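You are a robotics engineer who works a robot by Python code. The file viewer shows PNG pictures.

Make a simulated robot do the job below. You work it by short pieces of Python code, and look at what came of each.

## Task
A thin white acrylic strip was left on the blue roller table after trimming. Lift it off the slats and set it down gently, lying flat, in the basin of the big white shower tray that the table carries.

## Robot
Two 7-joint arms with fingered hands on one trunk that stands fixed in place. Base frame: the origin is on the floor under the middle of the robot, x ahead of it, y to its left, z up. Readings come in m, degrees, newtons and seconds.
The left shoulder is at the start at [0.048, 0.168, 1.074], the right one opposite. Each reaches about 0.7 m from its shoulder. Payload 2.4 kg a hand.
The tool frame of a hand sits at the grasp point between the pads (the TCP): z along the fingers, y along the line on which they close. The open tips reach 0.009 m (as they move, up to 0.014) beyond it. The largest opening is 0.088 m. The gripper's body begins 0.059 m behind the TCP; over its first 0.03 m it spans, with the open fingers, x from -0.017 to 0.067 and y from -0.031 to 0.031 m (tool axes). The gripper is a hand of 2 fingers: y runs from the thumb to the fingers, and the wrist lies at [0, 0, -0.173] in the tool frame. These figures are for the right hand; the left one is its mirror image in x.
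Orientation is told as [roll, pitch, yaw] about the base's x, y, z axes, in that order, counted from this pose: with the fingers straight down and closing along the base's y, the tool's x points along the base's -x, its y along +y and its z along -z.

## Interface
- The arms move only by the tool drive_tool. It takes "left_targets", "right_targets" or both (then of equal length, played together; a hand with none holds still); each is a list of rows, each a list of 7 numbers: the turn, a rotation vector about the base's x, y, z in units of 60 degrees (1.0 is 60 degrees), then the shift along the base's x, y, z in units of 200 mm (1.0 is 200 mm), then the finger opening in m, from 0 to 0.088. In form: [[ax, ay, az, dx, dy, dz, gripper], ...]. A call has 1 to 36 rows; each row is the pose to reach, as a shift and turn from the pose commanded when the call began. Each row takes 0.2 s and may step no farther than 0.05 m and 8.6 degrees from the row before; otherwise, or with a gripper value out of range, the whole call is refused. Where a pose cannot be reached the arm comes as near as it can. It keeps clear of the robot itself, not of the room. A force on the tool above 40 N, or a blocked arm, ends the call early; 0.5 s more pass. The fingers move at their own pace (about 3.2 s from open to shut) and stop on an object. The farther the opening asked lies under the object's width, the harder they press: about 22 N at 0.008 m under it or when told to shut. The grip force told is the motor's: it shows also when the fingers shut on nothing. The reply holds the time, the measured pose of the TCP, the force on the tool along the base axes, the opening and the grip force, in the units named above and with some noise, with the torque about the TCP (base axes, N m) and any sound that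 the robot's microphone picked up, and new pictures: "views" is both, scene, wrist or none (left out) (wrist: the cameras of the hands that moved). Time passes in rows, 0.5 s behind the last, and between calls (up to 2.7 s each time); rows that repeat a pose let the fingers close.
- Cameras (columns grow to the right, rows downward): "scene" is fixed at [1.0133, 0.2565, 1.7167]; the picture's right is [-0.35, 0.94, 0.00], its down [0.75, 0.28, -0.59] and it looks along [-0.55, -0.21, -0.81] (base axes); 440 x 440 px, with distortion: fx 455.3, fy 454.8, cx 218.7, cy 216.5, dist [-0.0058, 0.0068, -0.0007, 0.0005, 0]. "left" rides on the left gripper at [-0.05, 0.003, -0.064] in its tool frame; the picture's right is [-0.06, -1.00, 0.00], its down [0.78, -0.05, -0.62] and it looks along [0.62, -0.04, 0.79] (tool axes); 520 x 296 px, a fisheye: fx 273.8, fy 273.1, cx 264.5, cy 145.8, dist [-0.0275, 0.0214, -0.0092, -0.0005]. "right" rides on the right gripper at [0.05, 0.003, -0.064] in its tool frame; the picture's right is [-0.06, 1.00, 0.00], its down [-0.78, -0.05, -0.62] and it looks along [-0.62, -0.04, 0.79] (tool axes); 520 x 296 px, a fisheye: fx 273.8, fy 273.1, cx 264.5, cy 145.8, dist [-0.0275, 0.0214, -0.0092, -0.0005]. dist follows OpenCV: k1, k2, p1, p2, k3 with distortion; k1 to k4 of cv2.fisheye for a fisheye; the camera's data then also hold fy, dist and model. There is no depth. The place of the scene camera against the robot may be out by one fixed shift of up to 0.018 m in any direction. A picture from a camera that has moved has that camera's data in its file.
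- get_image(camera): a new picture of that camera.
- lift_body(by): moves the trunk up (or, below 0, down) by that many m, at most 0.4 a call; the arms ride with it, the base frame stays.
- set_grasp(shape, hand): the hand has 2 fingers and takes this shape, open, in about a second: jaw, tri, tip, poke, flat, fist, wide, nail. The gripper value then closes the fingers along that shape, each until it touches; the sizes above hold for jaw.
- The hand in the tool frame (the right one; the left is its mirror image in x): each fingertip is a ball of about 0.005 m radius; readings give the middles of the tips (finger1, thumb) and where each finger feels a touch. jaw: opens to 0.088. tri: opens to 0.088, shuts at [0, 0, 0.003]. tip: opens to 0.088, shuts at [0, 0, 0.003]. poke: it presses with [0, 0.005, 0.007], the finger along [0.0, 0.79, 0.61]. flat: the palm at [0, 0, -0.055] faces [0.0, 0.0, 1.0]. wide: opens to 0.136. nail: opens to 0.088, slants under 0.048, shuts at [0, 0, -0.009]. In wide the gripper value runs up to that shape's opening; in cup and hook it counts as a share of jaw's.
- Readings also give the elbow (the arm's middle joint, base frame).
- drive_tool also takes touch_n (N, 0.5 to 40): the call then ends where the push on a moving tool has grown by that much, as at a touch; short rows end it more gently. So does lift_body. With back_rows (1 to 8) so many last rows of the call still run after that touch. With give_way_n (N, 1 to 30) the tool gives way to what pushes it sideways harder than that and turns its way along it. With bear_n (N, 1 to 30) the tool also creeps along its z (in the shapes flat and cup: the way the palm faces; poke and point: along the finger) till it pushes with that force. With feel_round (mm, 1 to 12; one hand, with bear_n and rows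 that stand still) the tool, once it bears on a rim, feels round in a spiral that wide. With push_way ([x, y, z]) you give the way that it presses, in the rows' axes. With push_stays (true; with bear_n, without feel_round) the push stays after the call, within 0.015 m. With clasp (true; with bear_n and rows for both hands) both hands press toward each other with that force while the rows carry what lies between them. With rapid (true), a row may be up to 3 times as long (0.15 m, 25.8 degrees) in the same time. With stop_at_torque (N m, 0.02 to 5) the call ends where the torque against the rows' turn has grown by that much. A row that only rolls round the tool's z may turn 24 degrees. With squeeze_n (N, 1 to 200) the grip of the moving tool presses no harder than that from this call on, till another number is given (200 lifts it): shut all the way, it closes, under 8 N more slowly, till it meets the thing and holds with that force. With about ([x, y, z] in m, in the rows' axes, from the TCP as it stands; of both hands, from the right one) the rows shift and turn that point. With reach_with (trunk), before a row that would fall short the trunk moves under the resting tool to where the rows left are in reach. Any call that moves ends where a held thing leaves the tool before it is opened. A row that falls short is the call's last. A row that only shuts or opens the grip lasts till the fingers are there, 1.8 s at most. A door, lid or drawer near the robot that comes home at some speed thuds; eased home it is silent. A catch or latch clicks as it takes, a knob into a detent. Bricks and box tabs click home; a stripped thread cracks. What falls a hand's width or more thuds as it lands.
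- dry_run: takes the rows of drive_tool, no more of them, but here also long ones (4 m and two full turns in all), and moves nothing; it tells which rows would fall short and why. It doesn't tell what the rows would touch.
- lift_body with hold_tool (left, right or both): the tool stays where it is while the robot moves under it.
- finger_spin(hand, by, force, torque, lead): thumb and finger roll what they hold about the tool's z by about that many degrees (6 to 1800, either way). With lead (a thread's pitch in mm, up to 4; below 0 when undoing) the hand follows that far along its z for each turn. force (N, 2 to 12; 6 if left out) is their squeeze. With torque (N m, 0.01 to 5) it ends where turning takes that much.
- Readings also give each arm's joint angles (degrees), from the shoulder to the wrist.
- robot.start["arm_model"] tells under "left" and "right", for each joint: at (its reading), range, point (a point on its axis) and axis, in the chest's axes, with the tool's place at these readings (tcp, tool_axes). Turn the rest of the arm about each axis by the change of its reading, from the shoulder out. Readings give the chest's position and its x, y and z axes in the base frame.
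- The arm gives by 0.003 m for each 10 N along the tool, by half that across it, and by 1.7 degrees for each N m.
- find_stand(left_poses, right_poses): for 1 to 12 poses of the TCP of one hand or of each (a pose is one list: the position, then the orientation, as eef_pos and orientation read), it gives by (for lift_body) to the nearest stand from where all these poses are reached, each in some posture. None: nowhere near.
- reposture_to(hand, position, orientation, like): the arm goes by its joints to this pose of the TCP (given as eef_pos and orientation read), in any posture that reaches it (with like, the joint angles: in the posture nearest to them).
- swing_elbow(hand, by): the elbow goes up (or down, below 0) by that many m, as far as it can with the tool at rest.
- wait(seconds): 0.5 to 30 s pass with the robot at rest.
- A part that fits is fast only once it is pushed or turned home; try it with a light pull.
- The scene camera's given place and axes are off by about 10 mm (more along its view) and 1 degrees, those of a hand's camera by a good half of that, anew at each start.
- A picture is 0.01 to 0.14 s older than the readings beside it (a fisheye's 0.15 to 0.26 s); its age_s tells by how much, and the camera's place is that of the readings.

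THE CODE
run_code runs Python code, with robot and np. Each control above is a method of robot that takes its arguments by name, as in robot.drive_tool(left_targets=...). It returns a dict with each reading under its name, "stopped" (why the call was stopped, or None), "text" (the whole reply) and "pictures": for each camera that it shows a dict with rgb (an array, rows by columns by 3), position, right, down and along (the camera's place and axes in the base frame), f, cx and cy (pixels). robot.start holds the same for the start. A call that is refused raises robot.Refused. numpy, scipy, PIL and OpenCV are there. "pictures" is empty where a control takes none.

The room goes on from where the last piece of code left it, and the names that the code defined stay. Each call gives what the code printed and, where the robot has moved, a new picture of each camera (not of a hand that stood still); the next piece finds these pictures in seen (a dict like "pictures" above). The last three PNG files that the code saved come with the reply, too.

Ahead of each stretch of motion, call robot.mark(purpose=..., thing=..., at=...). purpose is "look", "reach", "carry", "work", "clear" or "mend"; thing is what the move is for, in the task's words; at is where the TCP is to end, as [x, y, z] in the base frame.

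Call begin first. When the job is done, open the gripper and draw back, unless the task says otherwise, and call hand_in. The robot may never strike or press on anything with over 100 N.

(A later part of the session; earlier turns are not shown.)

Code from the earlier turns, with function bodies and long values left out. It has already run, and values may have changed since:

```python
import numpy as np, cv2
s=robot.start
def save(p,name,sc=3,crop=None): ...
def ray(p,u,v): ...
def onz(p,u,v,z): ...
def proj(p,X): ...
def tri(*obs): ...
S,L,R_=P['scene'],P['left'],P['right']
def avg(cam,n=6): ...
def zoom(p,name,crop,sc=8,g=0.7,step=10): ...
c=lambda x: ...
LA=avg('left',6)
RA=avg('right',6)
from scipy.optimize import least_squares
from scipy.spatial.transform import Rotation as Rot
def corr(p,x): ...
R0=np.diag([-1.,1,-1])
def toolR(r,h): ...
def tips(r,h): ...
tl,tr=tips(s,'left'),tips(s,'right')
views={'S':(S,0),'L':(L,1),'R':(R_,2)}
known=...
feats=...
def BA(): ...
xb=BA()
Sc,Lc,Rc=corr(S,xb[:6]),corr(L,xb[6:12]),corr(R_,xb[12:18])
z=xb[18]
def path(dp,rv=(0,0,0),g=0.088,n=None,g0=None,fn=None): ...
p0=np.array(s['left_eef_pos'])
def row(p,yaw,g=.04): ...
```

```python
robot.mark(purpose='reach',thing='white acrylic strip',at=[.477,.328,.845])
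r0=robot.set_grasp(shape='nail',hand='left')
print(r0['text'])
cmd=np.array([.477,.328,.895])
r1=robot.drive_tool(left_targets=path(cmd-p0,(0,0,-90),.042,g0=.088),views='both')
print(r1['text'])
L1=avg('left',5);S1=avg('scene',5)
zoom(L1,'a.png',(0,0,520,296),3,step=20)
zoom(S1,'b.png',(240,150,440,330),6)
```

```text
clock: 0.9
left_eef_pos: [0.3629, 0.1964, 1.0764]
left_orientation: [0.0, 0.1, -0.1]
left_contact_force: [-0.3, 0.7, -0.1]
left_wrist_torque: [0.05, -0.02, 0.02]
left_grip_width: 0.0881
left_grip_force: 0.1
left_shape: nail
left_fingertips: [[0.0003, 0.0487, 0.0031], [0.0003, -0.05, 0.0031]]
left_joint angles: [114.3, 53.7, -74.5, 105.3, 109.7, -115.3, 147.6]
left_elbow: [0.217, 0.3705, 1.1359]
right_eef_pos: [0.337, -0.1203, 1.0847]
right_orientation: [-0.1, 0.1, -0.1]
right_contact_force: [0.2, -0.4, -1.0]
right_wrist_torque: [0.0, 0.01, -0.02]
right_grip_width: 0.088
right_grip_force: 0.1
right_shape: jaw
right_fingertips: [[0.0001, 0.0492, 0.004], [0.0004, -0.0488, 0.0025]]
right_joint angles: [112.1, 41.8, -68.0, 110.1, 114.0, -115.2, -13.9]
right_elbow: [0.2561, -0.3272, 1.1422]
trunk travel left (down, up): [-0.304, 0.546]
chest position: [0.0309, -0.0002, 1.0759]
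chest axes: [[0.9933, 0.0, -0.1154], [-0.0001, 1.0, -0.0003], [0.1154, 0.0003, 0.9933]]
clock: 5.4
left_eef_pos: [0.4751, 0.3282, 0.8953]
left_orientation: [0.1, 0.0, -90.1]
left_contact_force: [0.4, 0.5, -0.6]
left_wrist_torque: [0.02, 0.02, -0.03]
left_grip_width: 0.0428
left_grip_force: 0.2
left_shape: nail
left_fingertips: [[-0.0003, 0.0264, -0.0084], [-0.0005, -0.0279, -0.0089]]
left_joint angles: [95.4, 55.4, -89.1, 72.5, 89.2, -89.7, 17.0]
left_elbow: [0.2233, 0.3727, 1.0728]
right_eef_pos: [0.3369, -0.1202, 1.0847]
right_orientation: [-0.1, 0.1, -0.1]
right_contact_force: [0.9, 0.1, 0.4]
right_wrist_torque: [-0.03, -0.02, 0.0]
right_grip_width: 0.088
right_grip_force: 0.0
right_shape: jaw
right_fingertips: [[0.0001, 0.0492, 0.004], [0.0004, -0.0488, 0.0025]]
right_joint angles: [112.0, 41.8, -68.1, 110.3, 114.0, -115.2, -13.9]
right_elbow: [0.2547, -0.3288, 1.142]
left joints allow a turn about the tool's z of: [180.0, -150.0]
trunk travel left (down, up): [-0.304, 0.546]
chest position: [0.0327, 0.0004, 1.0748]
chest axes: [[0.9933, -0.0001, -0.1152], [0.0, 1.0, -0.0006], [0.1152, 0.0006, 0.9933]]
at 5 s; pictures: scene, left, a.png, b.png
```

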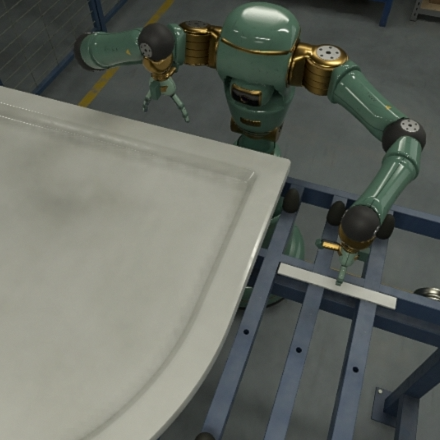

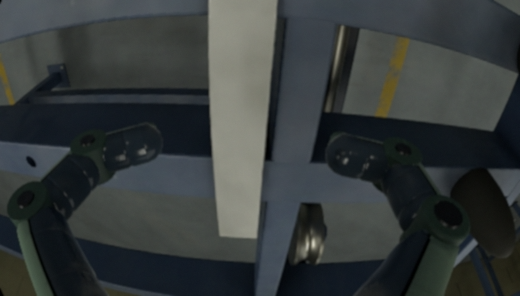

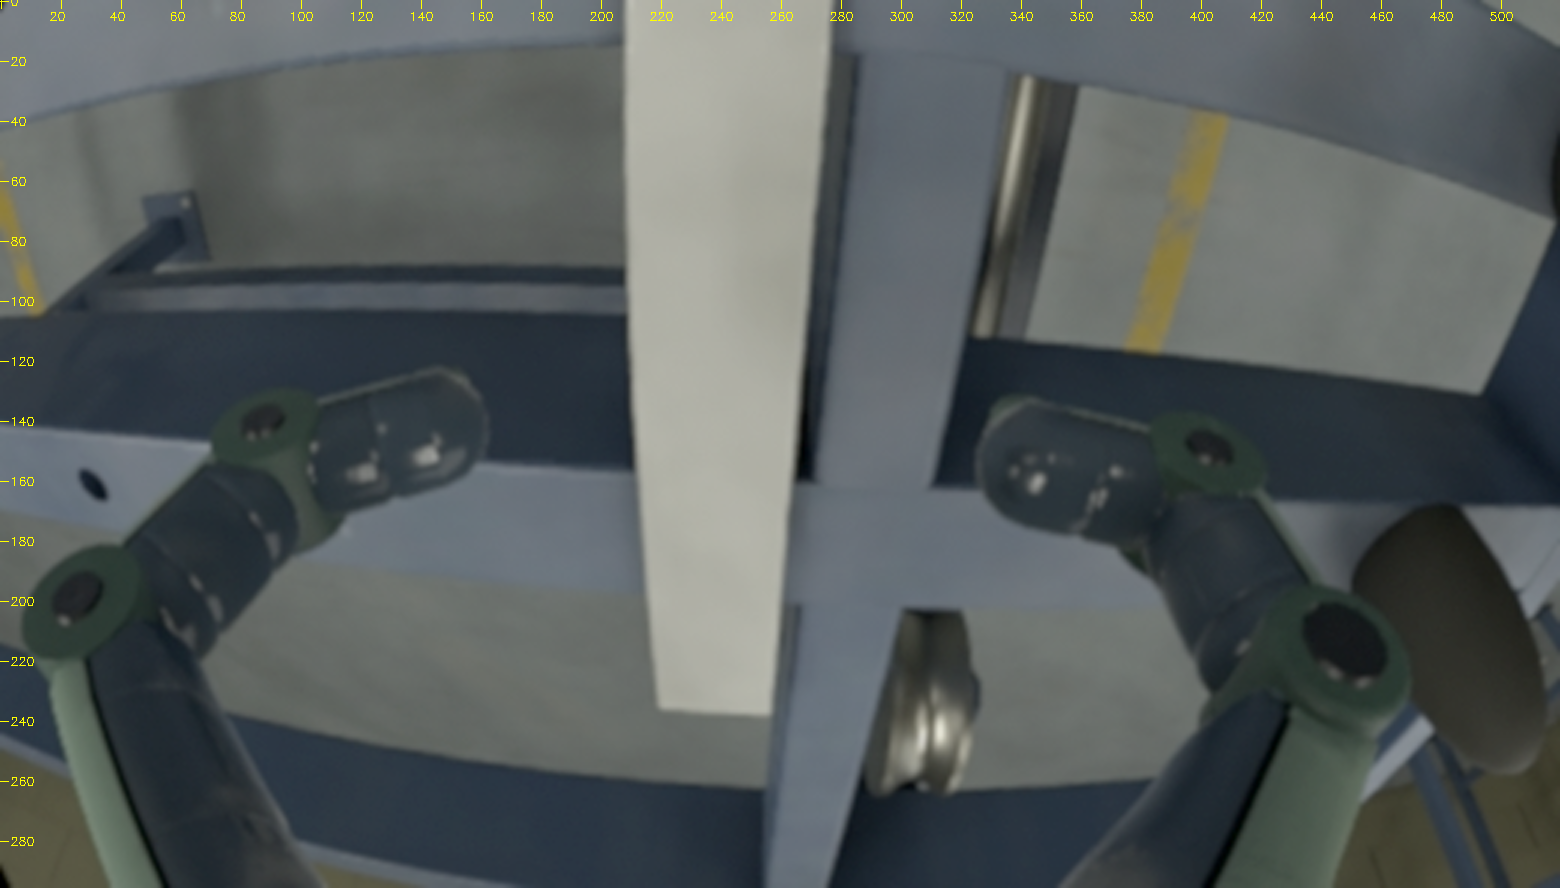

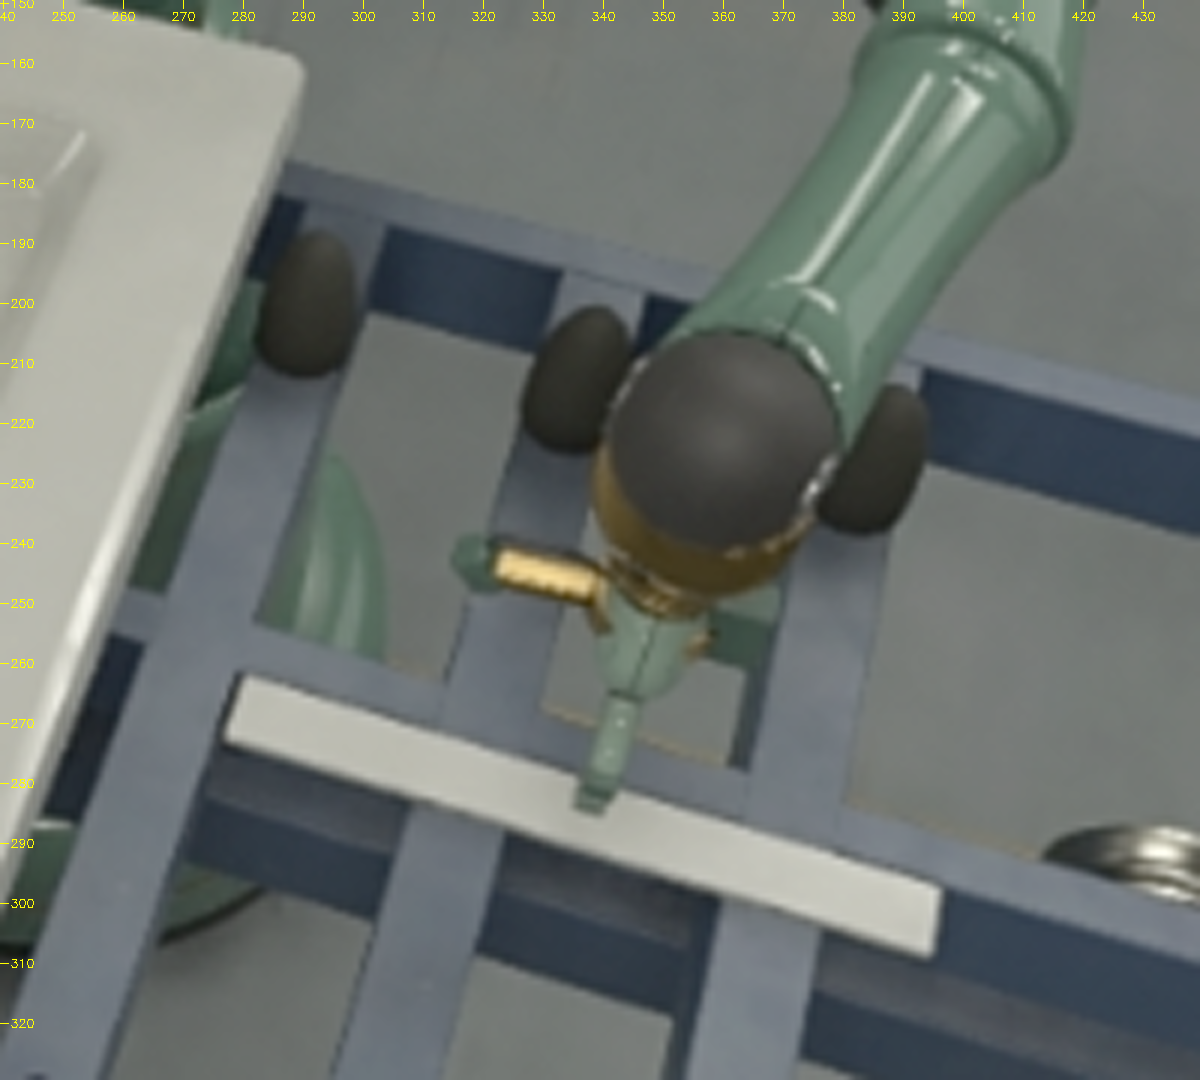

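```python
views['L1']=(L1,1)
t1=tips(r1,'left')
known+= [('L1',t1[0],144,141.5,1.5),('L1',t1[1],345,155.5,1.5)]
feats['h3'][1].append(('L1',30.5,161,1))
feats['c1']=(1,[('S',329.7,267.3,.8),('L1',335.5,23,1)])
feats['c2']=(1,[('S',364.3,277.8,.8),('L1',311,162,1)])
feats['c3']=(1,[('S',380,283,1),('L1',300.5,202.3,1)])
feats['s1']=(0,[('S',396.5,297.3,.6),('L1',257,238,.8)])
feats['s2']=(0,[('S',395,308.7,.8),('L1',219,235.7,.8)])
xb=BA();z=xb[18]
Sc,Lc,Rc=corr(S,xb[:6]),corr(L1,xb[6:12]),corr(R_,xb[12:18])
g=L1['rgb'].astype(float).mean(2)
def edges(g,v,u0=190,u1=300):
    d=np.gradient(g[v-1:v+2,u0:u1].mean(0));out=[]
    for sg in(1,-1):
        i=np.argmax(sg*d);w=np.clip(sg*d[i-2:i+3],0,None);out.append(u0+(w@np.arange(i-2,i+3))/w.sum())
    return out
for v in(5,30,60,100,140,180,225):
    a,b=edges(g,v);A,B=onz(Lc,a,v,z+.004),onz(Lc,b,v,z+.004)
    print(v,A.round(4),B.round(4),((A+B)/2).round(4),np.linalg.norm(A-B).round(4))
print('bar',onz(Lc,286,19,z),onz(Lc,271,160,z))
print('tips',t1,proj(Lc,t1))
print('strip',[onz(Sc,u,v,z+.003).round(4) for u,v in[(280.2,261.5),(276.8,273),(396.5,297.5),(395,309)]])
print(L1['position'])
```

```text
cost 18.496160298895 114 cams [[-0.0014 -0.0041 -0.0164  0.0142  0.0012  0.0034]
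 [ 0.0054  0.0042  0.0061  0.0044  0.0099 -0.0054]
 [-0.0007  0.002  -0.004  -0.0042  0.0072  0.0024]] z 0.8415 0.0016
h2 [0.6476 0.2891 0.8414] [0.0018 0.0017 0.0017]
h3 [0.6472 0.4034 0.8413] [0.0019 0.0015 0.0016]
j1a [0.2217 0.1587 0.8415] [0.0023 0.0016 0.0018]
j1b [0.2219 0.1948 0.8415] [0.0023 0.0016 0.0018]
j2a [0.2216 0.271  0.8415] [0.0023 0.0018 0.0018]
j2b [0.2216 0.3065 0.8415] [0.0023 0.0019 0.0018]
j3a [0.2217 0.385  0.8414] [0.0024 0.0022 0.0018]
tc [0.2248 0.146  0.9263] [0.0274 0.0067 0.0308]
ic [0.298  0.0797 0.9364] [0.0027 0.0026 0.0037]
il [0.3192 0.0615 0.9115] [0.0027 0.0027 0.0041]
c1 [0.4388 0.3067 0.8415] [0.0007 0.0007 0.0018]
c2 [0.4372 0.3859 0.8415] [0.0009 0.0016 0.0018]
c3 [0.4376 0.4215 0.8416] [0.001  0.002  0.0017]
s1 [0.4645 0.4575 0.8478] [0.0009 0.0021 0.0019]
s2 [0.4927 0.458  0.8473] [0.0009 0.0023 0.0019]
5 [0.4928 0.3022 0.8455] [0.4651 0.3011 0.8455] [0.4789 0.3017 0.8455] 0.0276
30 [0.4927 0.3132 0.8455] [0.4649 0.312  0.8455] [0.4788 0.3126 0.8455] 0.0278
60 [0.4927 0.327  0.8455] [0.4649 0.3257 0.8455] [0.4788 0.3263 0.8455] 0.0279
100 [0.4928 0.3472 0.8455] [0.4648 0.3456 0.8455] [0.4788 0.3464 0.8455] 0.0281
140 [0.4929 0.3708 0.8455] [0.4647 0.369  0.8455] [0.4788 0.3699 0.8455] 0.0283
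180 [0.4928 0.4004 0.8455] [0.4649 0.3982 0.8455] [0.4788 0.3993 0.8455] 0.028
225 [0.4929 0.4466 0.8455] [0.4647 0.4438 0.8455] [0.4788 0.4452 0.8455] 0.0283
bar [0.46042151 0.30755418 0.84146368] [0.46030849 0.3859035  0.84146368]
tips [[0.50148474 0.32785395 0.90374606]
 [0.44718368 0.32774872 0.90415129]] [[140.62982642 140.98461192]
 [345.14141563 152.22933567]]
strip [array([0.4624, 0.1987, 0.8445]), array([0.494 , 0.1998, 0.8445]), array([0.463 , 0.4583, 0.8445]), array([0.4916, 0.4588, 0.8445])]
[0.4776 0.2783 0.96  ]
at 5 s; pictures: none, as the robot has not moved
```

```python
robot.mark(purpose='reach',thing='white acrylic strip',at=[.4795,.328,.838])
zs=[-.008,-.018,-.028,-.038,-.046,-.050,-.053,-.055,-.057,-.059,-.061,-.063]
rows=[[0,0,0,.004*min(1,(i+1)/3)/.2,0,dz/.2,.042] for i,dz in enumerate(zs)]
r2=robot.drive_tool(left_targets=rows,touch_n=2.5,views='both')
def show(r):
    print('stopped:',r['stopped']);print('\n'.join(l for l in r['text'].split('\n') if not l.startswith(('right_','chest','trunk'))))
show(r2)
L2=avg('left',4)
zoom(L2,'a.png',(0,0,520,296),3,step=20)
```

```text
stopped: stopped in row 12 (left hand): the force on the tool changed by as much as was asked; the commanded pose now lies on the row's line, as far along as the tool got
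clock: 9.3
left_eef_pos: [0.4787, 0.3286, 0.8366]
left_orientation: [0.0, 0.0, -90.1]
left_contact_force: [-0.7, 0.4, 1.8]
left_wrist_torque: [-0.03, 0.03, -0.02]
left_grip_width: 0.0427
left_grip_force: 0.1
left_shape: nail
left_fingertips: [[-0.0003, 0.0264, -0.0084], [-0.0005, -0.0279, -0.0089]]
left_touch: [-, [-0.0006, -0.0259, -0.0042]]
left_joint angles: [89.2, 53.0, -92.0, 68.2, 88.7, -81.0, 15.3]
left_elbow: [0.231, 0.3682, 1.0488]
left joints allow a turn about the tool's z of: [180.0, -150.0]
stopped in row 12 (left hand): the force on the tool changed by as much as was asked; the commanded pose now lies on the row's line, as far along as the tool got
at 9 s; pictures: scene, left, a.png
```

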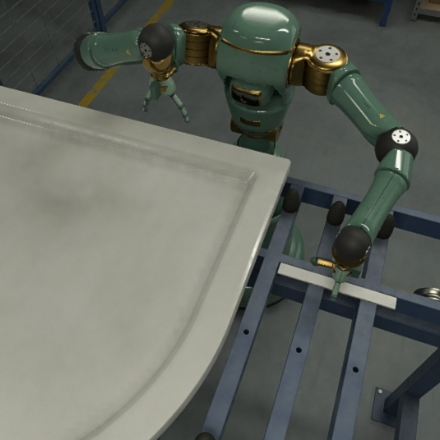

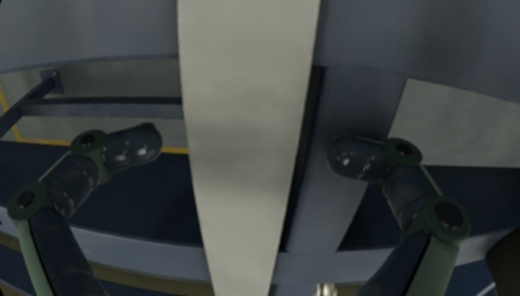

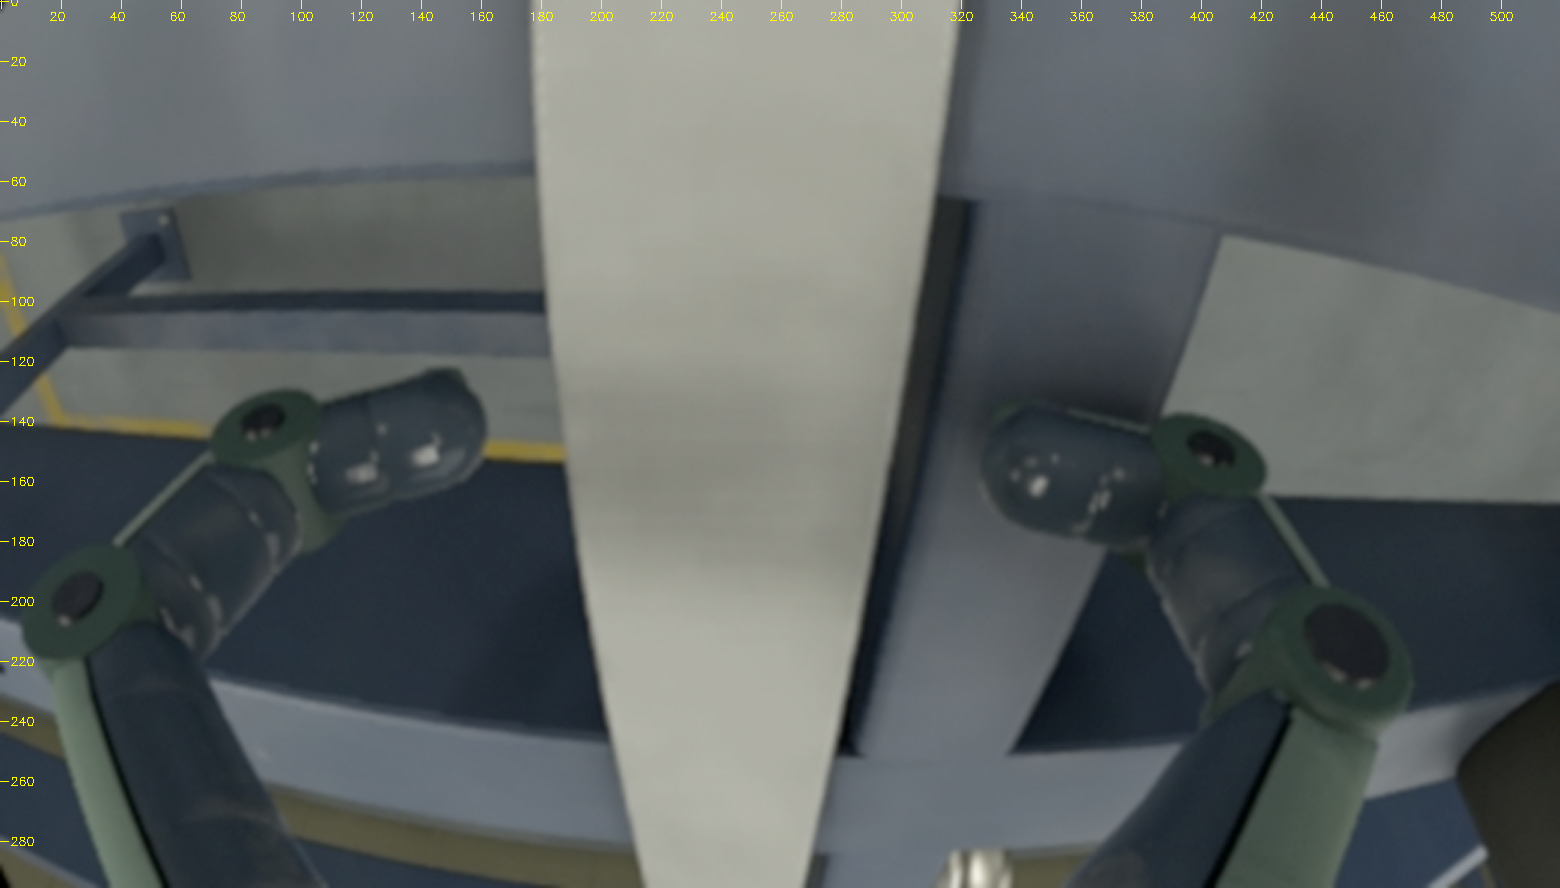

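```python
r3=robot.drive_tool(left_targets=[[0,0,0,0,0,0,0.0]]*2,squeeze_n=5,bear_n=3,views='both')
show(r3)
L3=avg('left',4)
zoom(L3,'a.png',(0,0,520,296),3,step=20)
```

```text
stopped: None
clock: 11.4
left_eef_pos: [0.4787, 0.3279, 0.8359]
left_orientation: [0.0, 0.0, -90.1]
left_contact_force: [-0.2, -0.5, 2.1]
left_mean force: [-0.64, 0.31, 2.84]
left_wrist_torque: [0.0, 0.09, -0.03]
left_grip_width: 0.0233
left_grip_force: 4.8
left_shape: nail
left_fingertips: [[0.0003, 0.0144, -0.0082], [0.0001, -0.0189, -0.01]]
left_touch: [[0.0001, 0.0122, -0.0099], [-0.0002, -0.0164, -0.0087]]
left_joint angles: [89.1, 53.0, -92.0, 68.2, 88.6, -81.0, 15.3]
left_elbow: [0.231, 0.3682, 1.0488]
left joints allow a turn about the tool's z of: [180.0, -150.0]
at 11 s; pictures: scene, left, a.png
```

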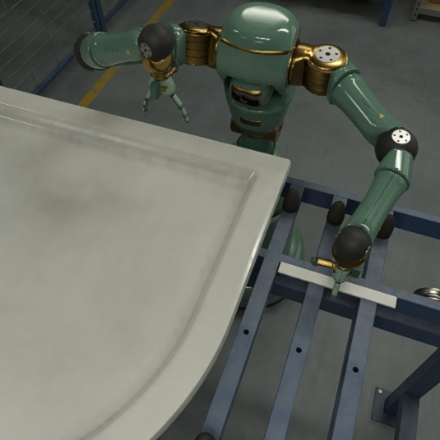

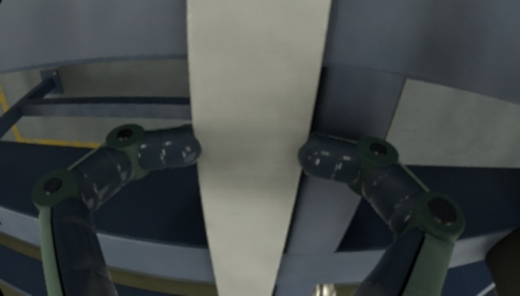

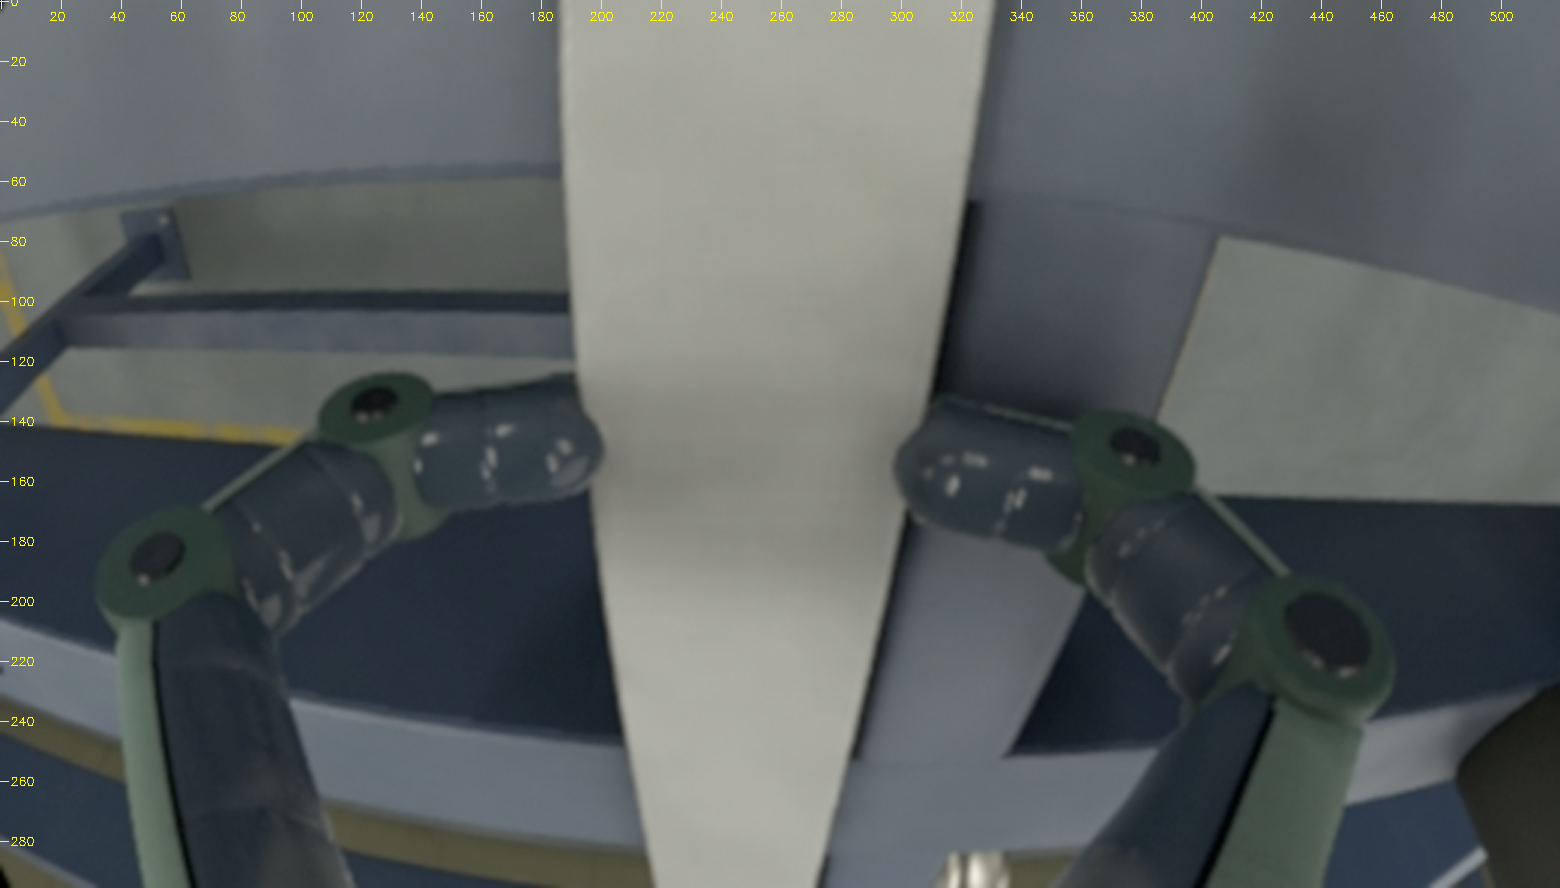

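```python
robot.mark(purpose='carry',thing='white acrylic strip',at=[.479,.328,.872])
rows=[[0,0,0,0,0,dz/.2,0.0] for dz in(.004,.012,.020,.028,.036)]
r4=robot.drive_tool(left_targets=rows,views='both')
show(r4)
L4=avg('left',4);S4=avg('scene',4);R4=avg('right',3)
zoom(L4,'a.png',(0,0,520,296),3,step=20)
zoom(S4,'b.png',(240,150,440,330),6)
zoom(R4,'c.png',(400,40,520,180),6)
```

```text
stopped: None
clock: 12.8
left_eef_pos: [0.4787, 0.3292, 0.8722]
left_orientation: [0.0, 0.0, -90.1]
left_contact_force: [-0.5, -0.6, 0.1]
left_wrist_torque: [-0.01, -0.04, 0.02]
left_grip_width: 0.0209
left_grip_force: 5.5
left_shape: nail
left_fingertips: [[0.0009, 0.0136, -0.0074], [0.0, -0.02, -0.0081]]
left_touch: [[-0.0004, 0.0113, -0.0082], [-0.0009, -0.0176, -0.0041]]
left_joint angles: [92.9, 54.3, -90.3, 70.3, 88.9, -86.2, 16.0]
left_elbow: [0.2249, 0.37, 1.0656]
left joints allow a turn about the tool's z of: [180.0, -150.0]
at 13 s; pictures: scene, left, a.png, b.png, c.png
```

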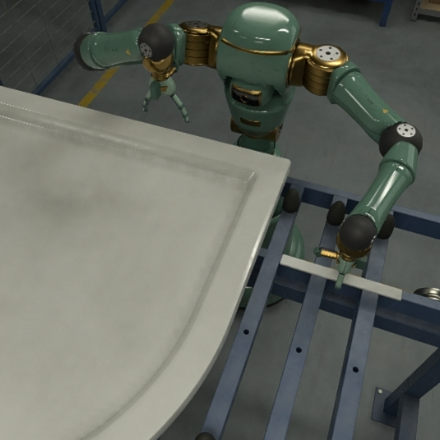

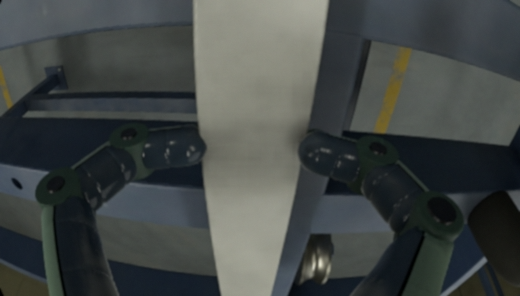

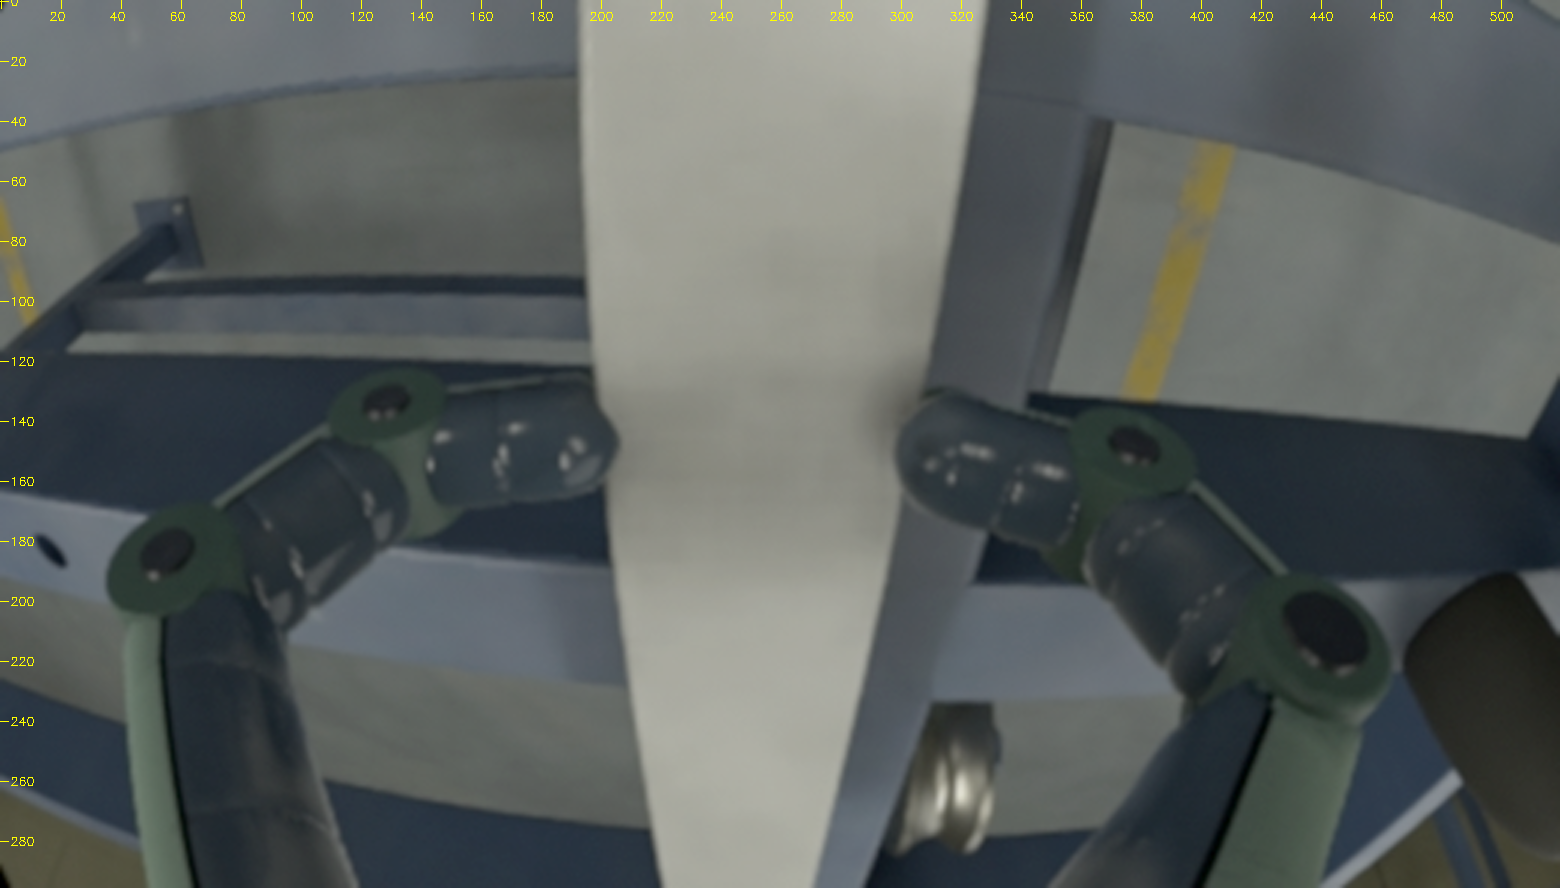

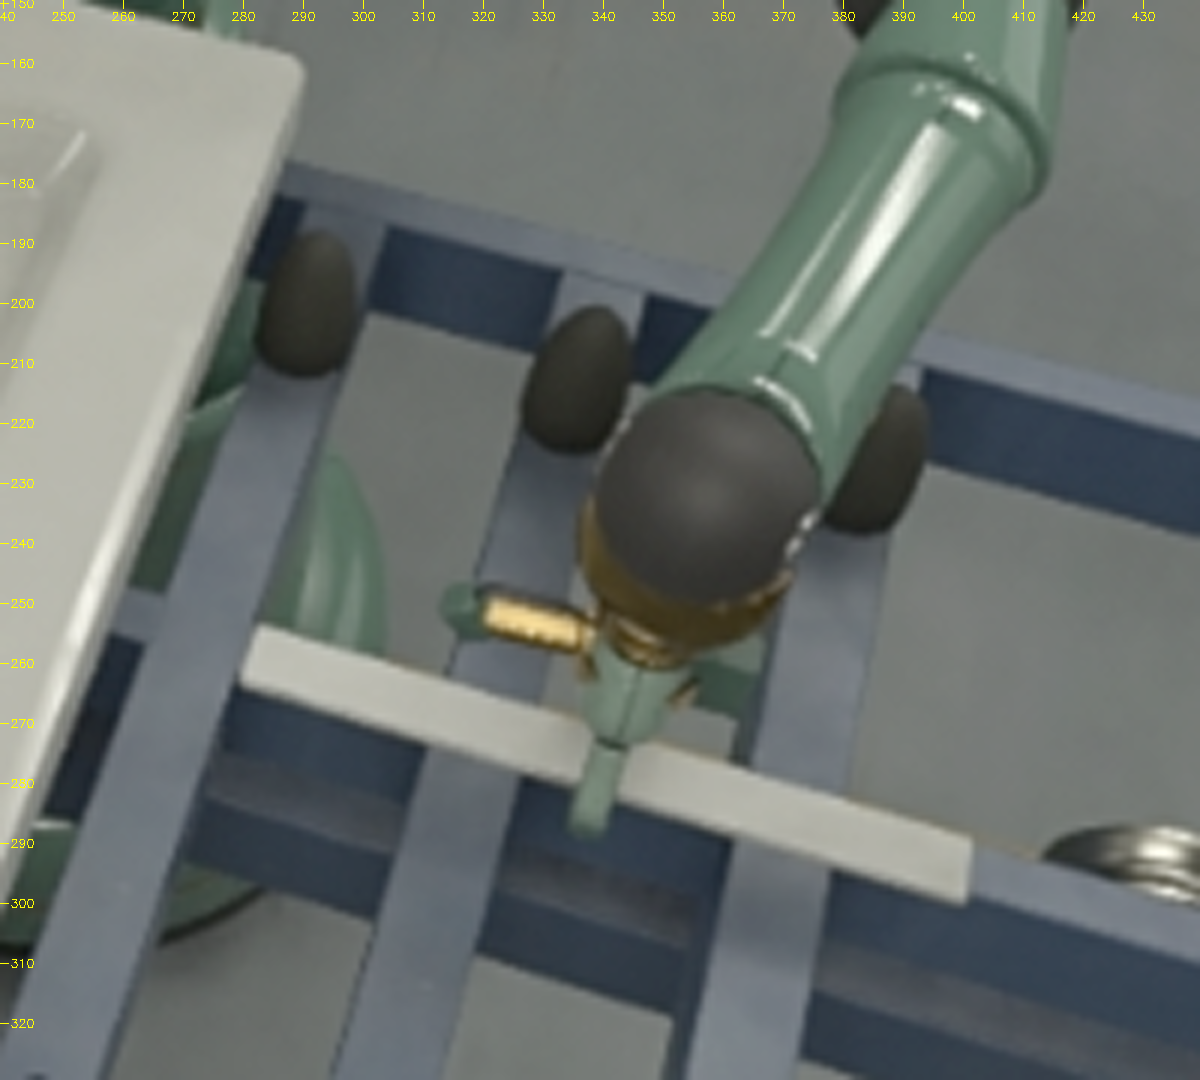

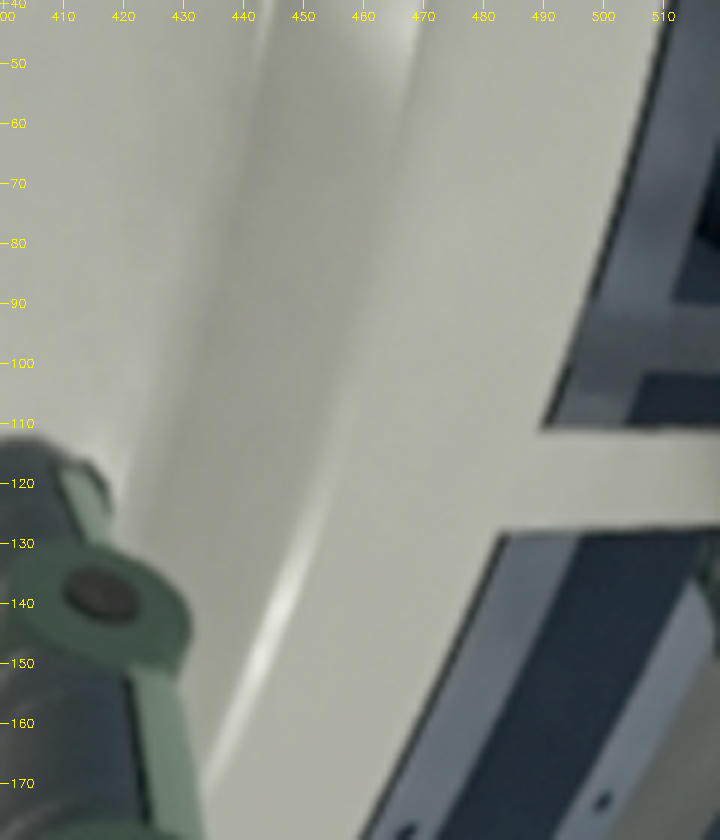

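```python
L5=avg('left',4)
for nm,p in(('L3',L3),('r4',r4['pictures']['left']),('L4',L4),('L5',L5)):
    g=p['rgb'].astype(float).mean(2)
    print(nm,[np.round(edges(g,v,170,345),1) for v in(10,60,110,200,285)])
for (u,v),x in zip([(282.5,253.5),(279.5,264),(401.5,289.5),(400.3,300.3)],[.4605,.489,.4605,.489]):
    o,d=ray(Sc,u,v);print((o+d*(x-o[0])/d[0]).round(4))
q=robot.get_image(camera='left');print(q['text'])
cur=np.array(r4['left_eef_pos'])
from scipy.interpolate import CubicSpline
def carry(end,yaw,n=34):
    W=np.array([cur,[cur[0],cur[1],.93],[cur[0],cur[1]-.012,.972],[cur[0],cur[1]-.06,.992],[cur[0],.17,.995],[(cur[0]+end[0])/2,end[1]+.09,.993],[end[0],end[1]+.015,.975],end])
    d=np.r_[0,np.cumsum(np.linalg.norm(np.diff(W,axis=0),axis=1))];cs=CubicSpline(d/d[-1],W,bc_type='natural')
    rows=[]
    for i in range(1,n+1):
        t=i/n;u=t*t*(3-2*t);p=cs(u);w=np.clip((u-.2)/.7,0,1);w=w*w*(3-2*w)
        rows.append([0,0,float(yaw*w/60),*[float(a) for a in (p-cur)/.2],0.0])
    return rows
for end,yaw in(([.48,-.11,.935],0),([.49,-.07,.935],-45),([.5,-.035,.935],-70)):
    print(robot.dry_run(left_targets=carry(end,yaw))['text'])
```

```text
L3 [array([186.4, 329.1]), array([187.8, 321.5]), array([191.2, 312.9]), array([201. , 294.5]), array([216. , 273.7])]
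r4 [array([193. , 326.9]), array([194. , 319.6]), array([196.8, 310.8]), array([205.9, 293. ]), array([218.7, 272.9])]
L4 [array([192.9, 326.9]), array([194.1, 319.6]), array([196.8, 310.8]), array([205.9, 293. ]), array([218.7, 291.2])]
L5 [array([192.9, 326.9]), array([194.1, 319.6]), array([196.8, 310.8]), array([205.9, 293. ]), array([218.7, 272.9])]
[0.4605 0.2    0.8762]
[0.489  0.2011 0.8762]
[0.4605 0.4586 0.8765]
[0.489  0.4585 0.8798]
taken
every row is in reach
left fingertips at the last pose, as now bent (base frame): [[0.495, -0.11, 0.941], [0.461, -0.11, 0.941]]
every row is in reach
left fingertips at the last pose, as now bent (base frame): [[0.501, -0.08, 0.941], [0.477, -0.056, 0.941]]
every row is in reach
left fingertips at the last pose, as now bent (base frame): [[0.506, -0.048, 0.941], [0.494, -0.017, 0.941]]
at 13 s; pictures: scene
```

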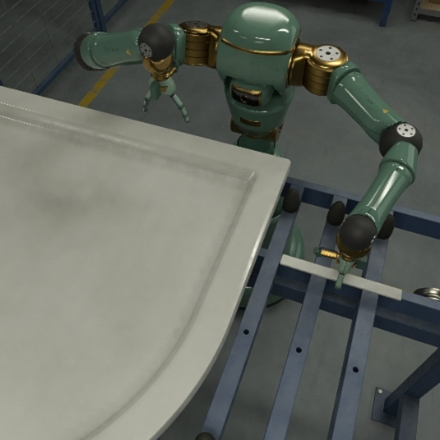

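```python
rows=carry([.485,-.08,.94],-50,34)
print(robot.dry_run(left_targets=rows)['text'])
robot.mark(purpose='carry',thing='white acrylic strip',at=[.485,-.08,.90])
r5=robot.drive_tool(left_targets=rows,views='both')
show(r5)
L6=avg('left',4);S6=avg('scene',4);R6=avg('right',4)
zoom(L6,'a.png',(0,0,520,296),2,g=1,step=20)
zoom(S6,'b.png',(40,80,300,300),4,g=1,step=20)
zoom(R6,'c.png',(0,0,520,296),3,g=1,step=20)
```

```text
every row is in reach
left fingertips at the last pose, as now bent (base frame): [[0.495, -0.091, 0.946], [0.473, -0.065, 0.946]]
stopped: None
clock: 20.8
left_eef_pos: [0.4857, -0.0794, 0.9391]
left_orientation: [0.0, -0.1, -140.2]
left_contact_force: [0.3, 0.5, -0.8]
left_wrist_torque: [0.0, 0.0, 0.01]
left_grip_width: 0.021
left_grip_force: 5.3
left_shape: nail
left_fingertips: [[0.0001, 0.0152, -0.008], [0.0001, -0.0189, -0.009]]
left_touch: [[-0.0005, 0.0125, -0.0077], [-0.0002, -0.0163, -0.0046]]
left_joint angles: [100.3, -7.5, -86.8, 46.0, 90.9, -94.3, 3.4]
left_elbow: [0.3105, 0.108, 1.0923]
left joints allow a turn about the tool's z of: [170.0, -170.0]
at 21 s; pictures: scene, left, a.png, b.png, c.png
```

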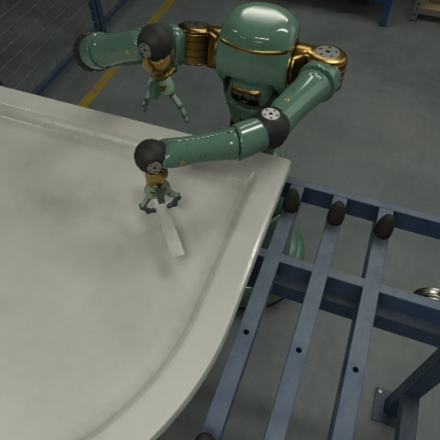

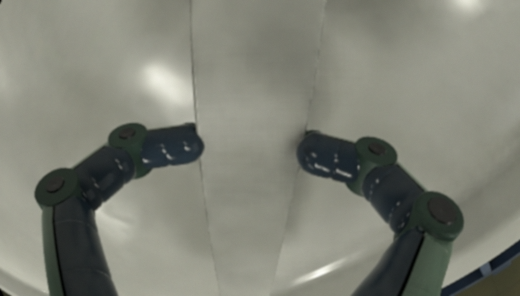

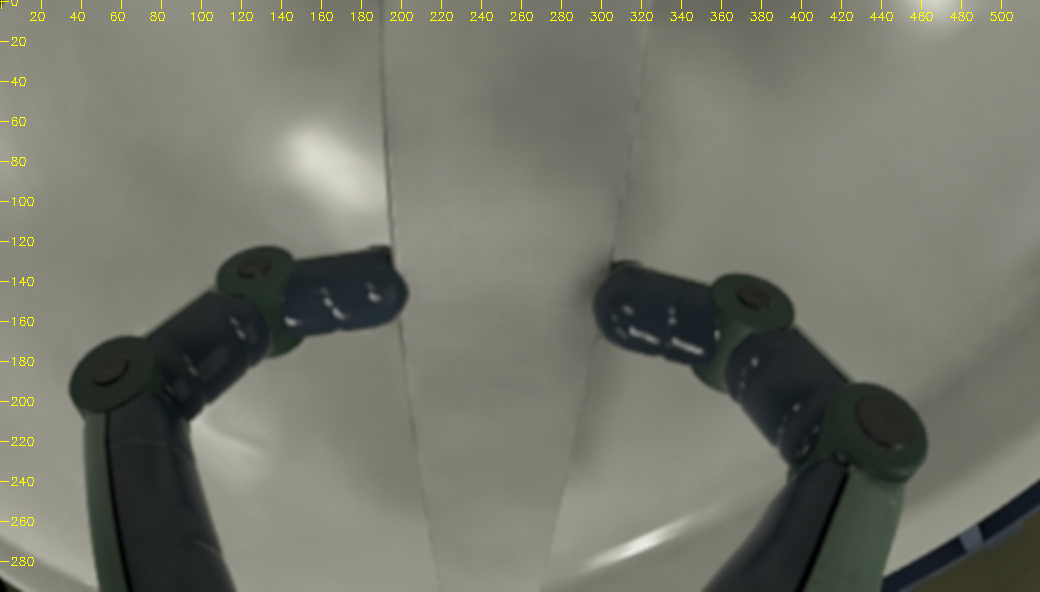

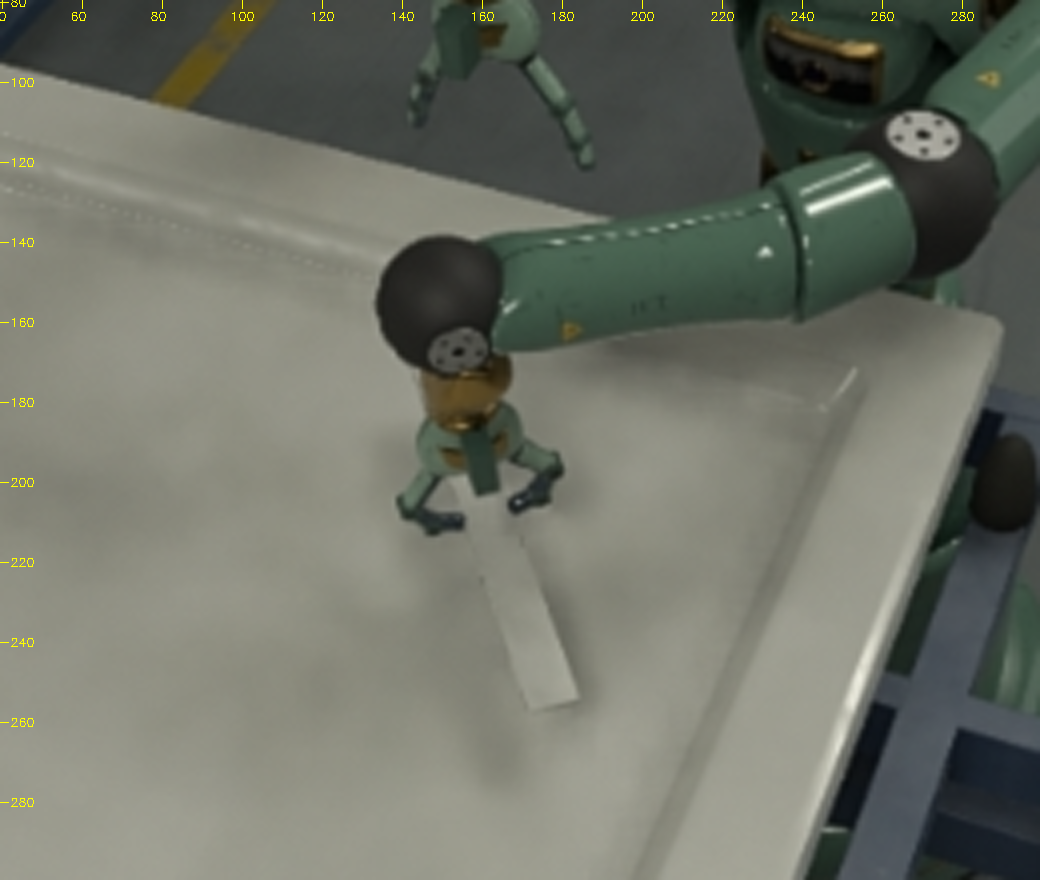

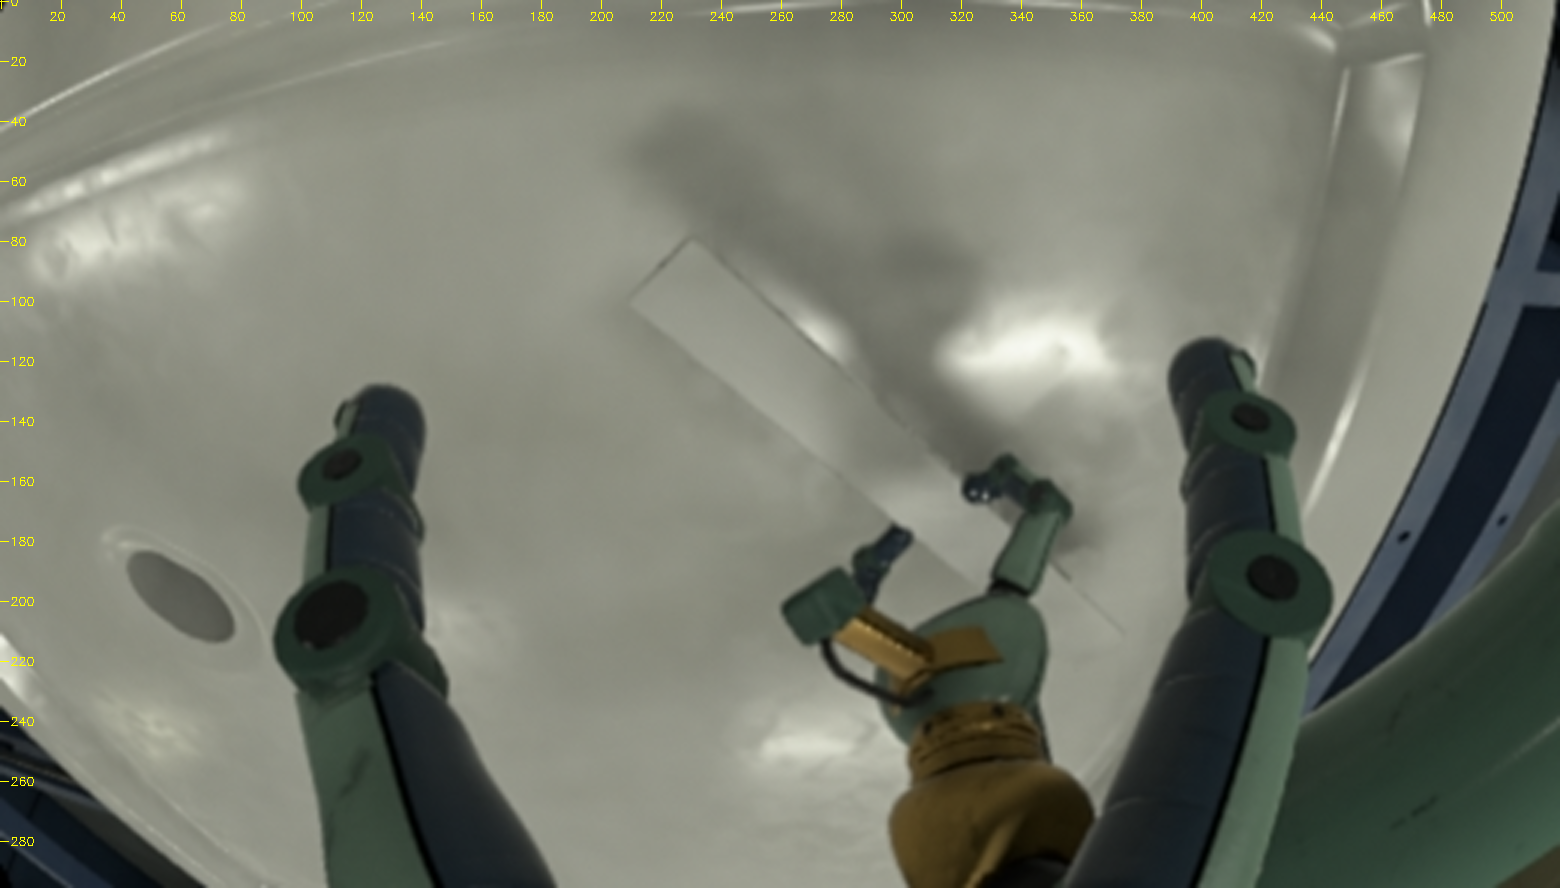

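```python
robot.mark(purpose='carry',thing='white acrylic strip',at=[.485,-.08,.895])
zs=[-.005,-.010,-.015,-.020,-.025,-.029]+[-.029-.002*i for i in range(1,22)]
r6=robot.drive_tool(left_targets=[[0,0,0,0,0,dz/.2,0.0] for dz in zs],touch_n=1.8,views='both')
show(r6)
L7=avg('left',4);S7=avg('scene',4);R7=avg('right',4)
zoom(L7,'a.png',(0,0,520,296),2,g=1,step=20)
zoom(S7,'b.png',(40,80,300,300),4,g=1,step=20)
zoom(R7,'c.png',(160,0,480,260),4,g=1,step=20)
```

```text
stopped: stopped in row 12 (left hand): the force on the tool changed by as much as was asked; the commanded pose now lies on the row's line, as far along as the tool got
clock: 23.8
left_eef_pos: [0.486, -0.0806, 0.8992]
left_orientation: [0.0, -0.1, -140.2]
left_contact_force: [0.3, 0.1, 1.1]
left_wrist_torque: [0.0, 0.02, 0.01]
left_grip_width: 0.0218
left_grip_force: 4.8
left_shape: nail
left_fingertips: [[0.0001, 0.0147, -0.0087], [-0.0005, -0.0195, -0.01]]
left_touch: [[-0.0009, 0.0119, -0.0082], [0.0012, -0.0155, -0.0046]]
left_joint angles: [95.6, -7.0, -88.1, 47.0, 88.1, -90.7, 3.8]
left_elbow: [0.3135, 0.1069, 1.0723]
left joints allow a turn about the tool's z of: [170.0, -170.0]
stopped in row 12 (left hand): the force on the tool changed by as much as was asked; the commanded pose now lies on the row's line, as far along as the tool got
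at 24 s; pictures: scene, left, a.png, b.png, c.png
```

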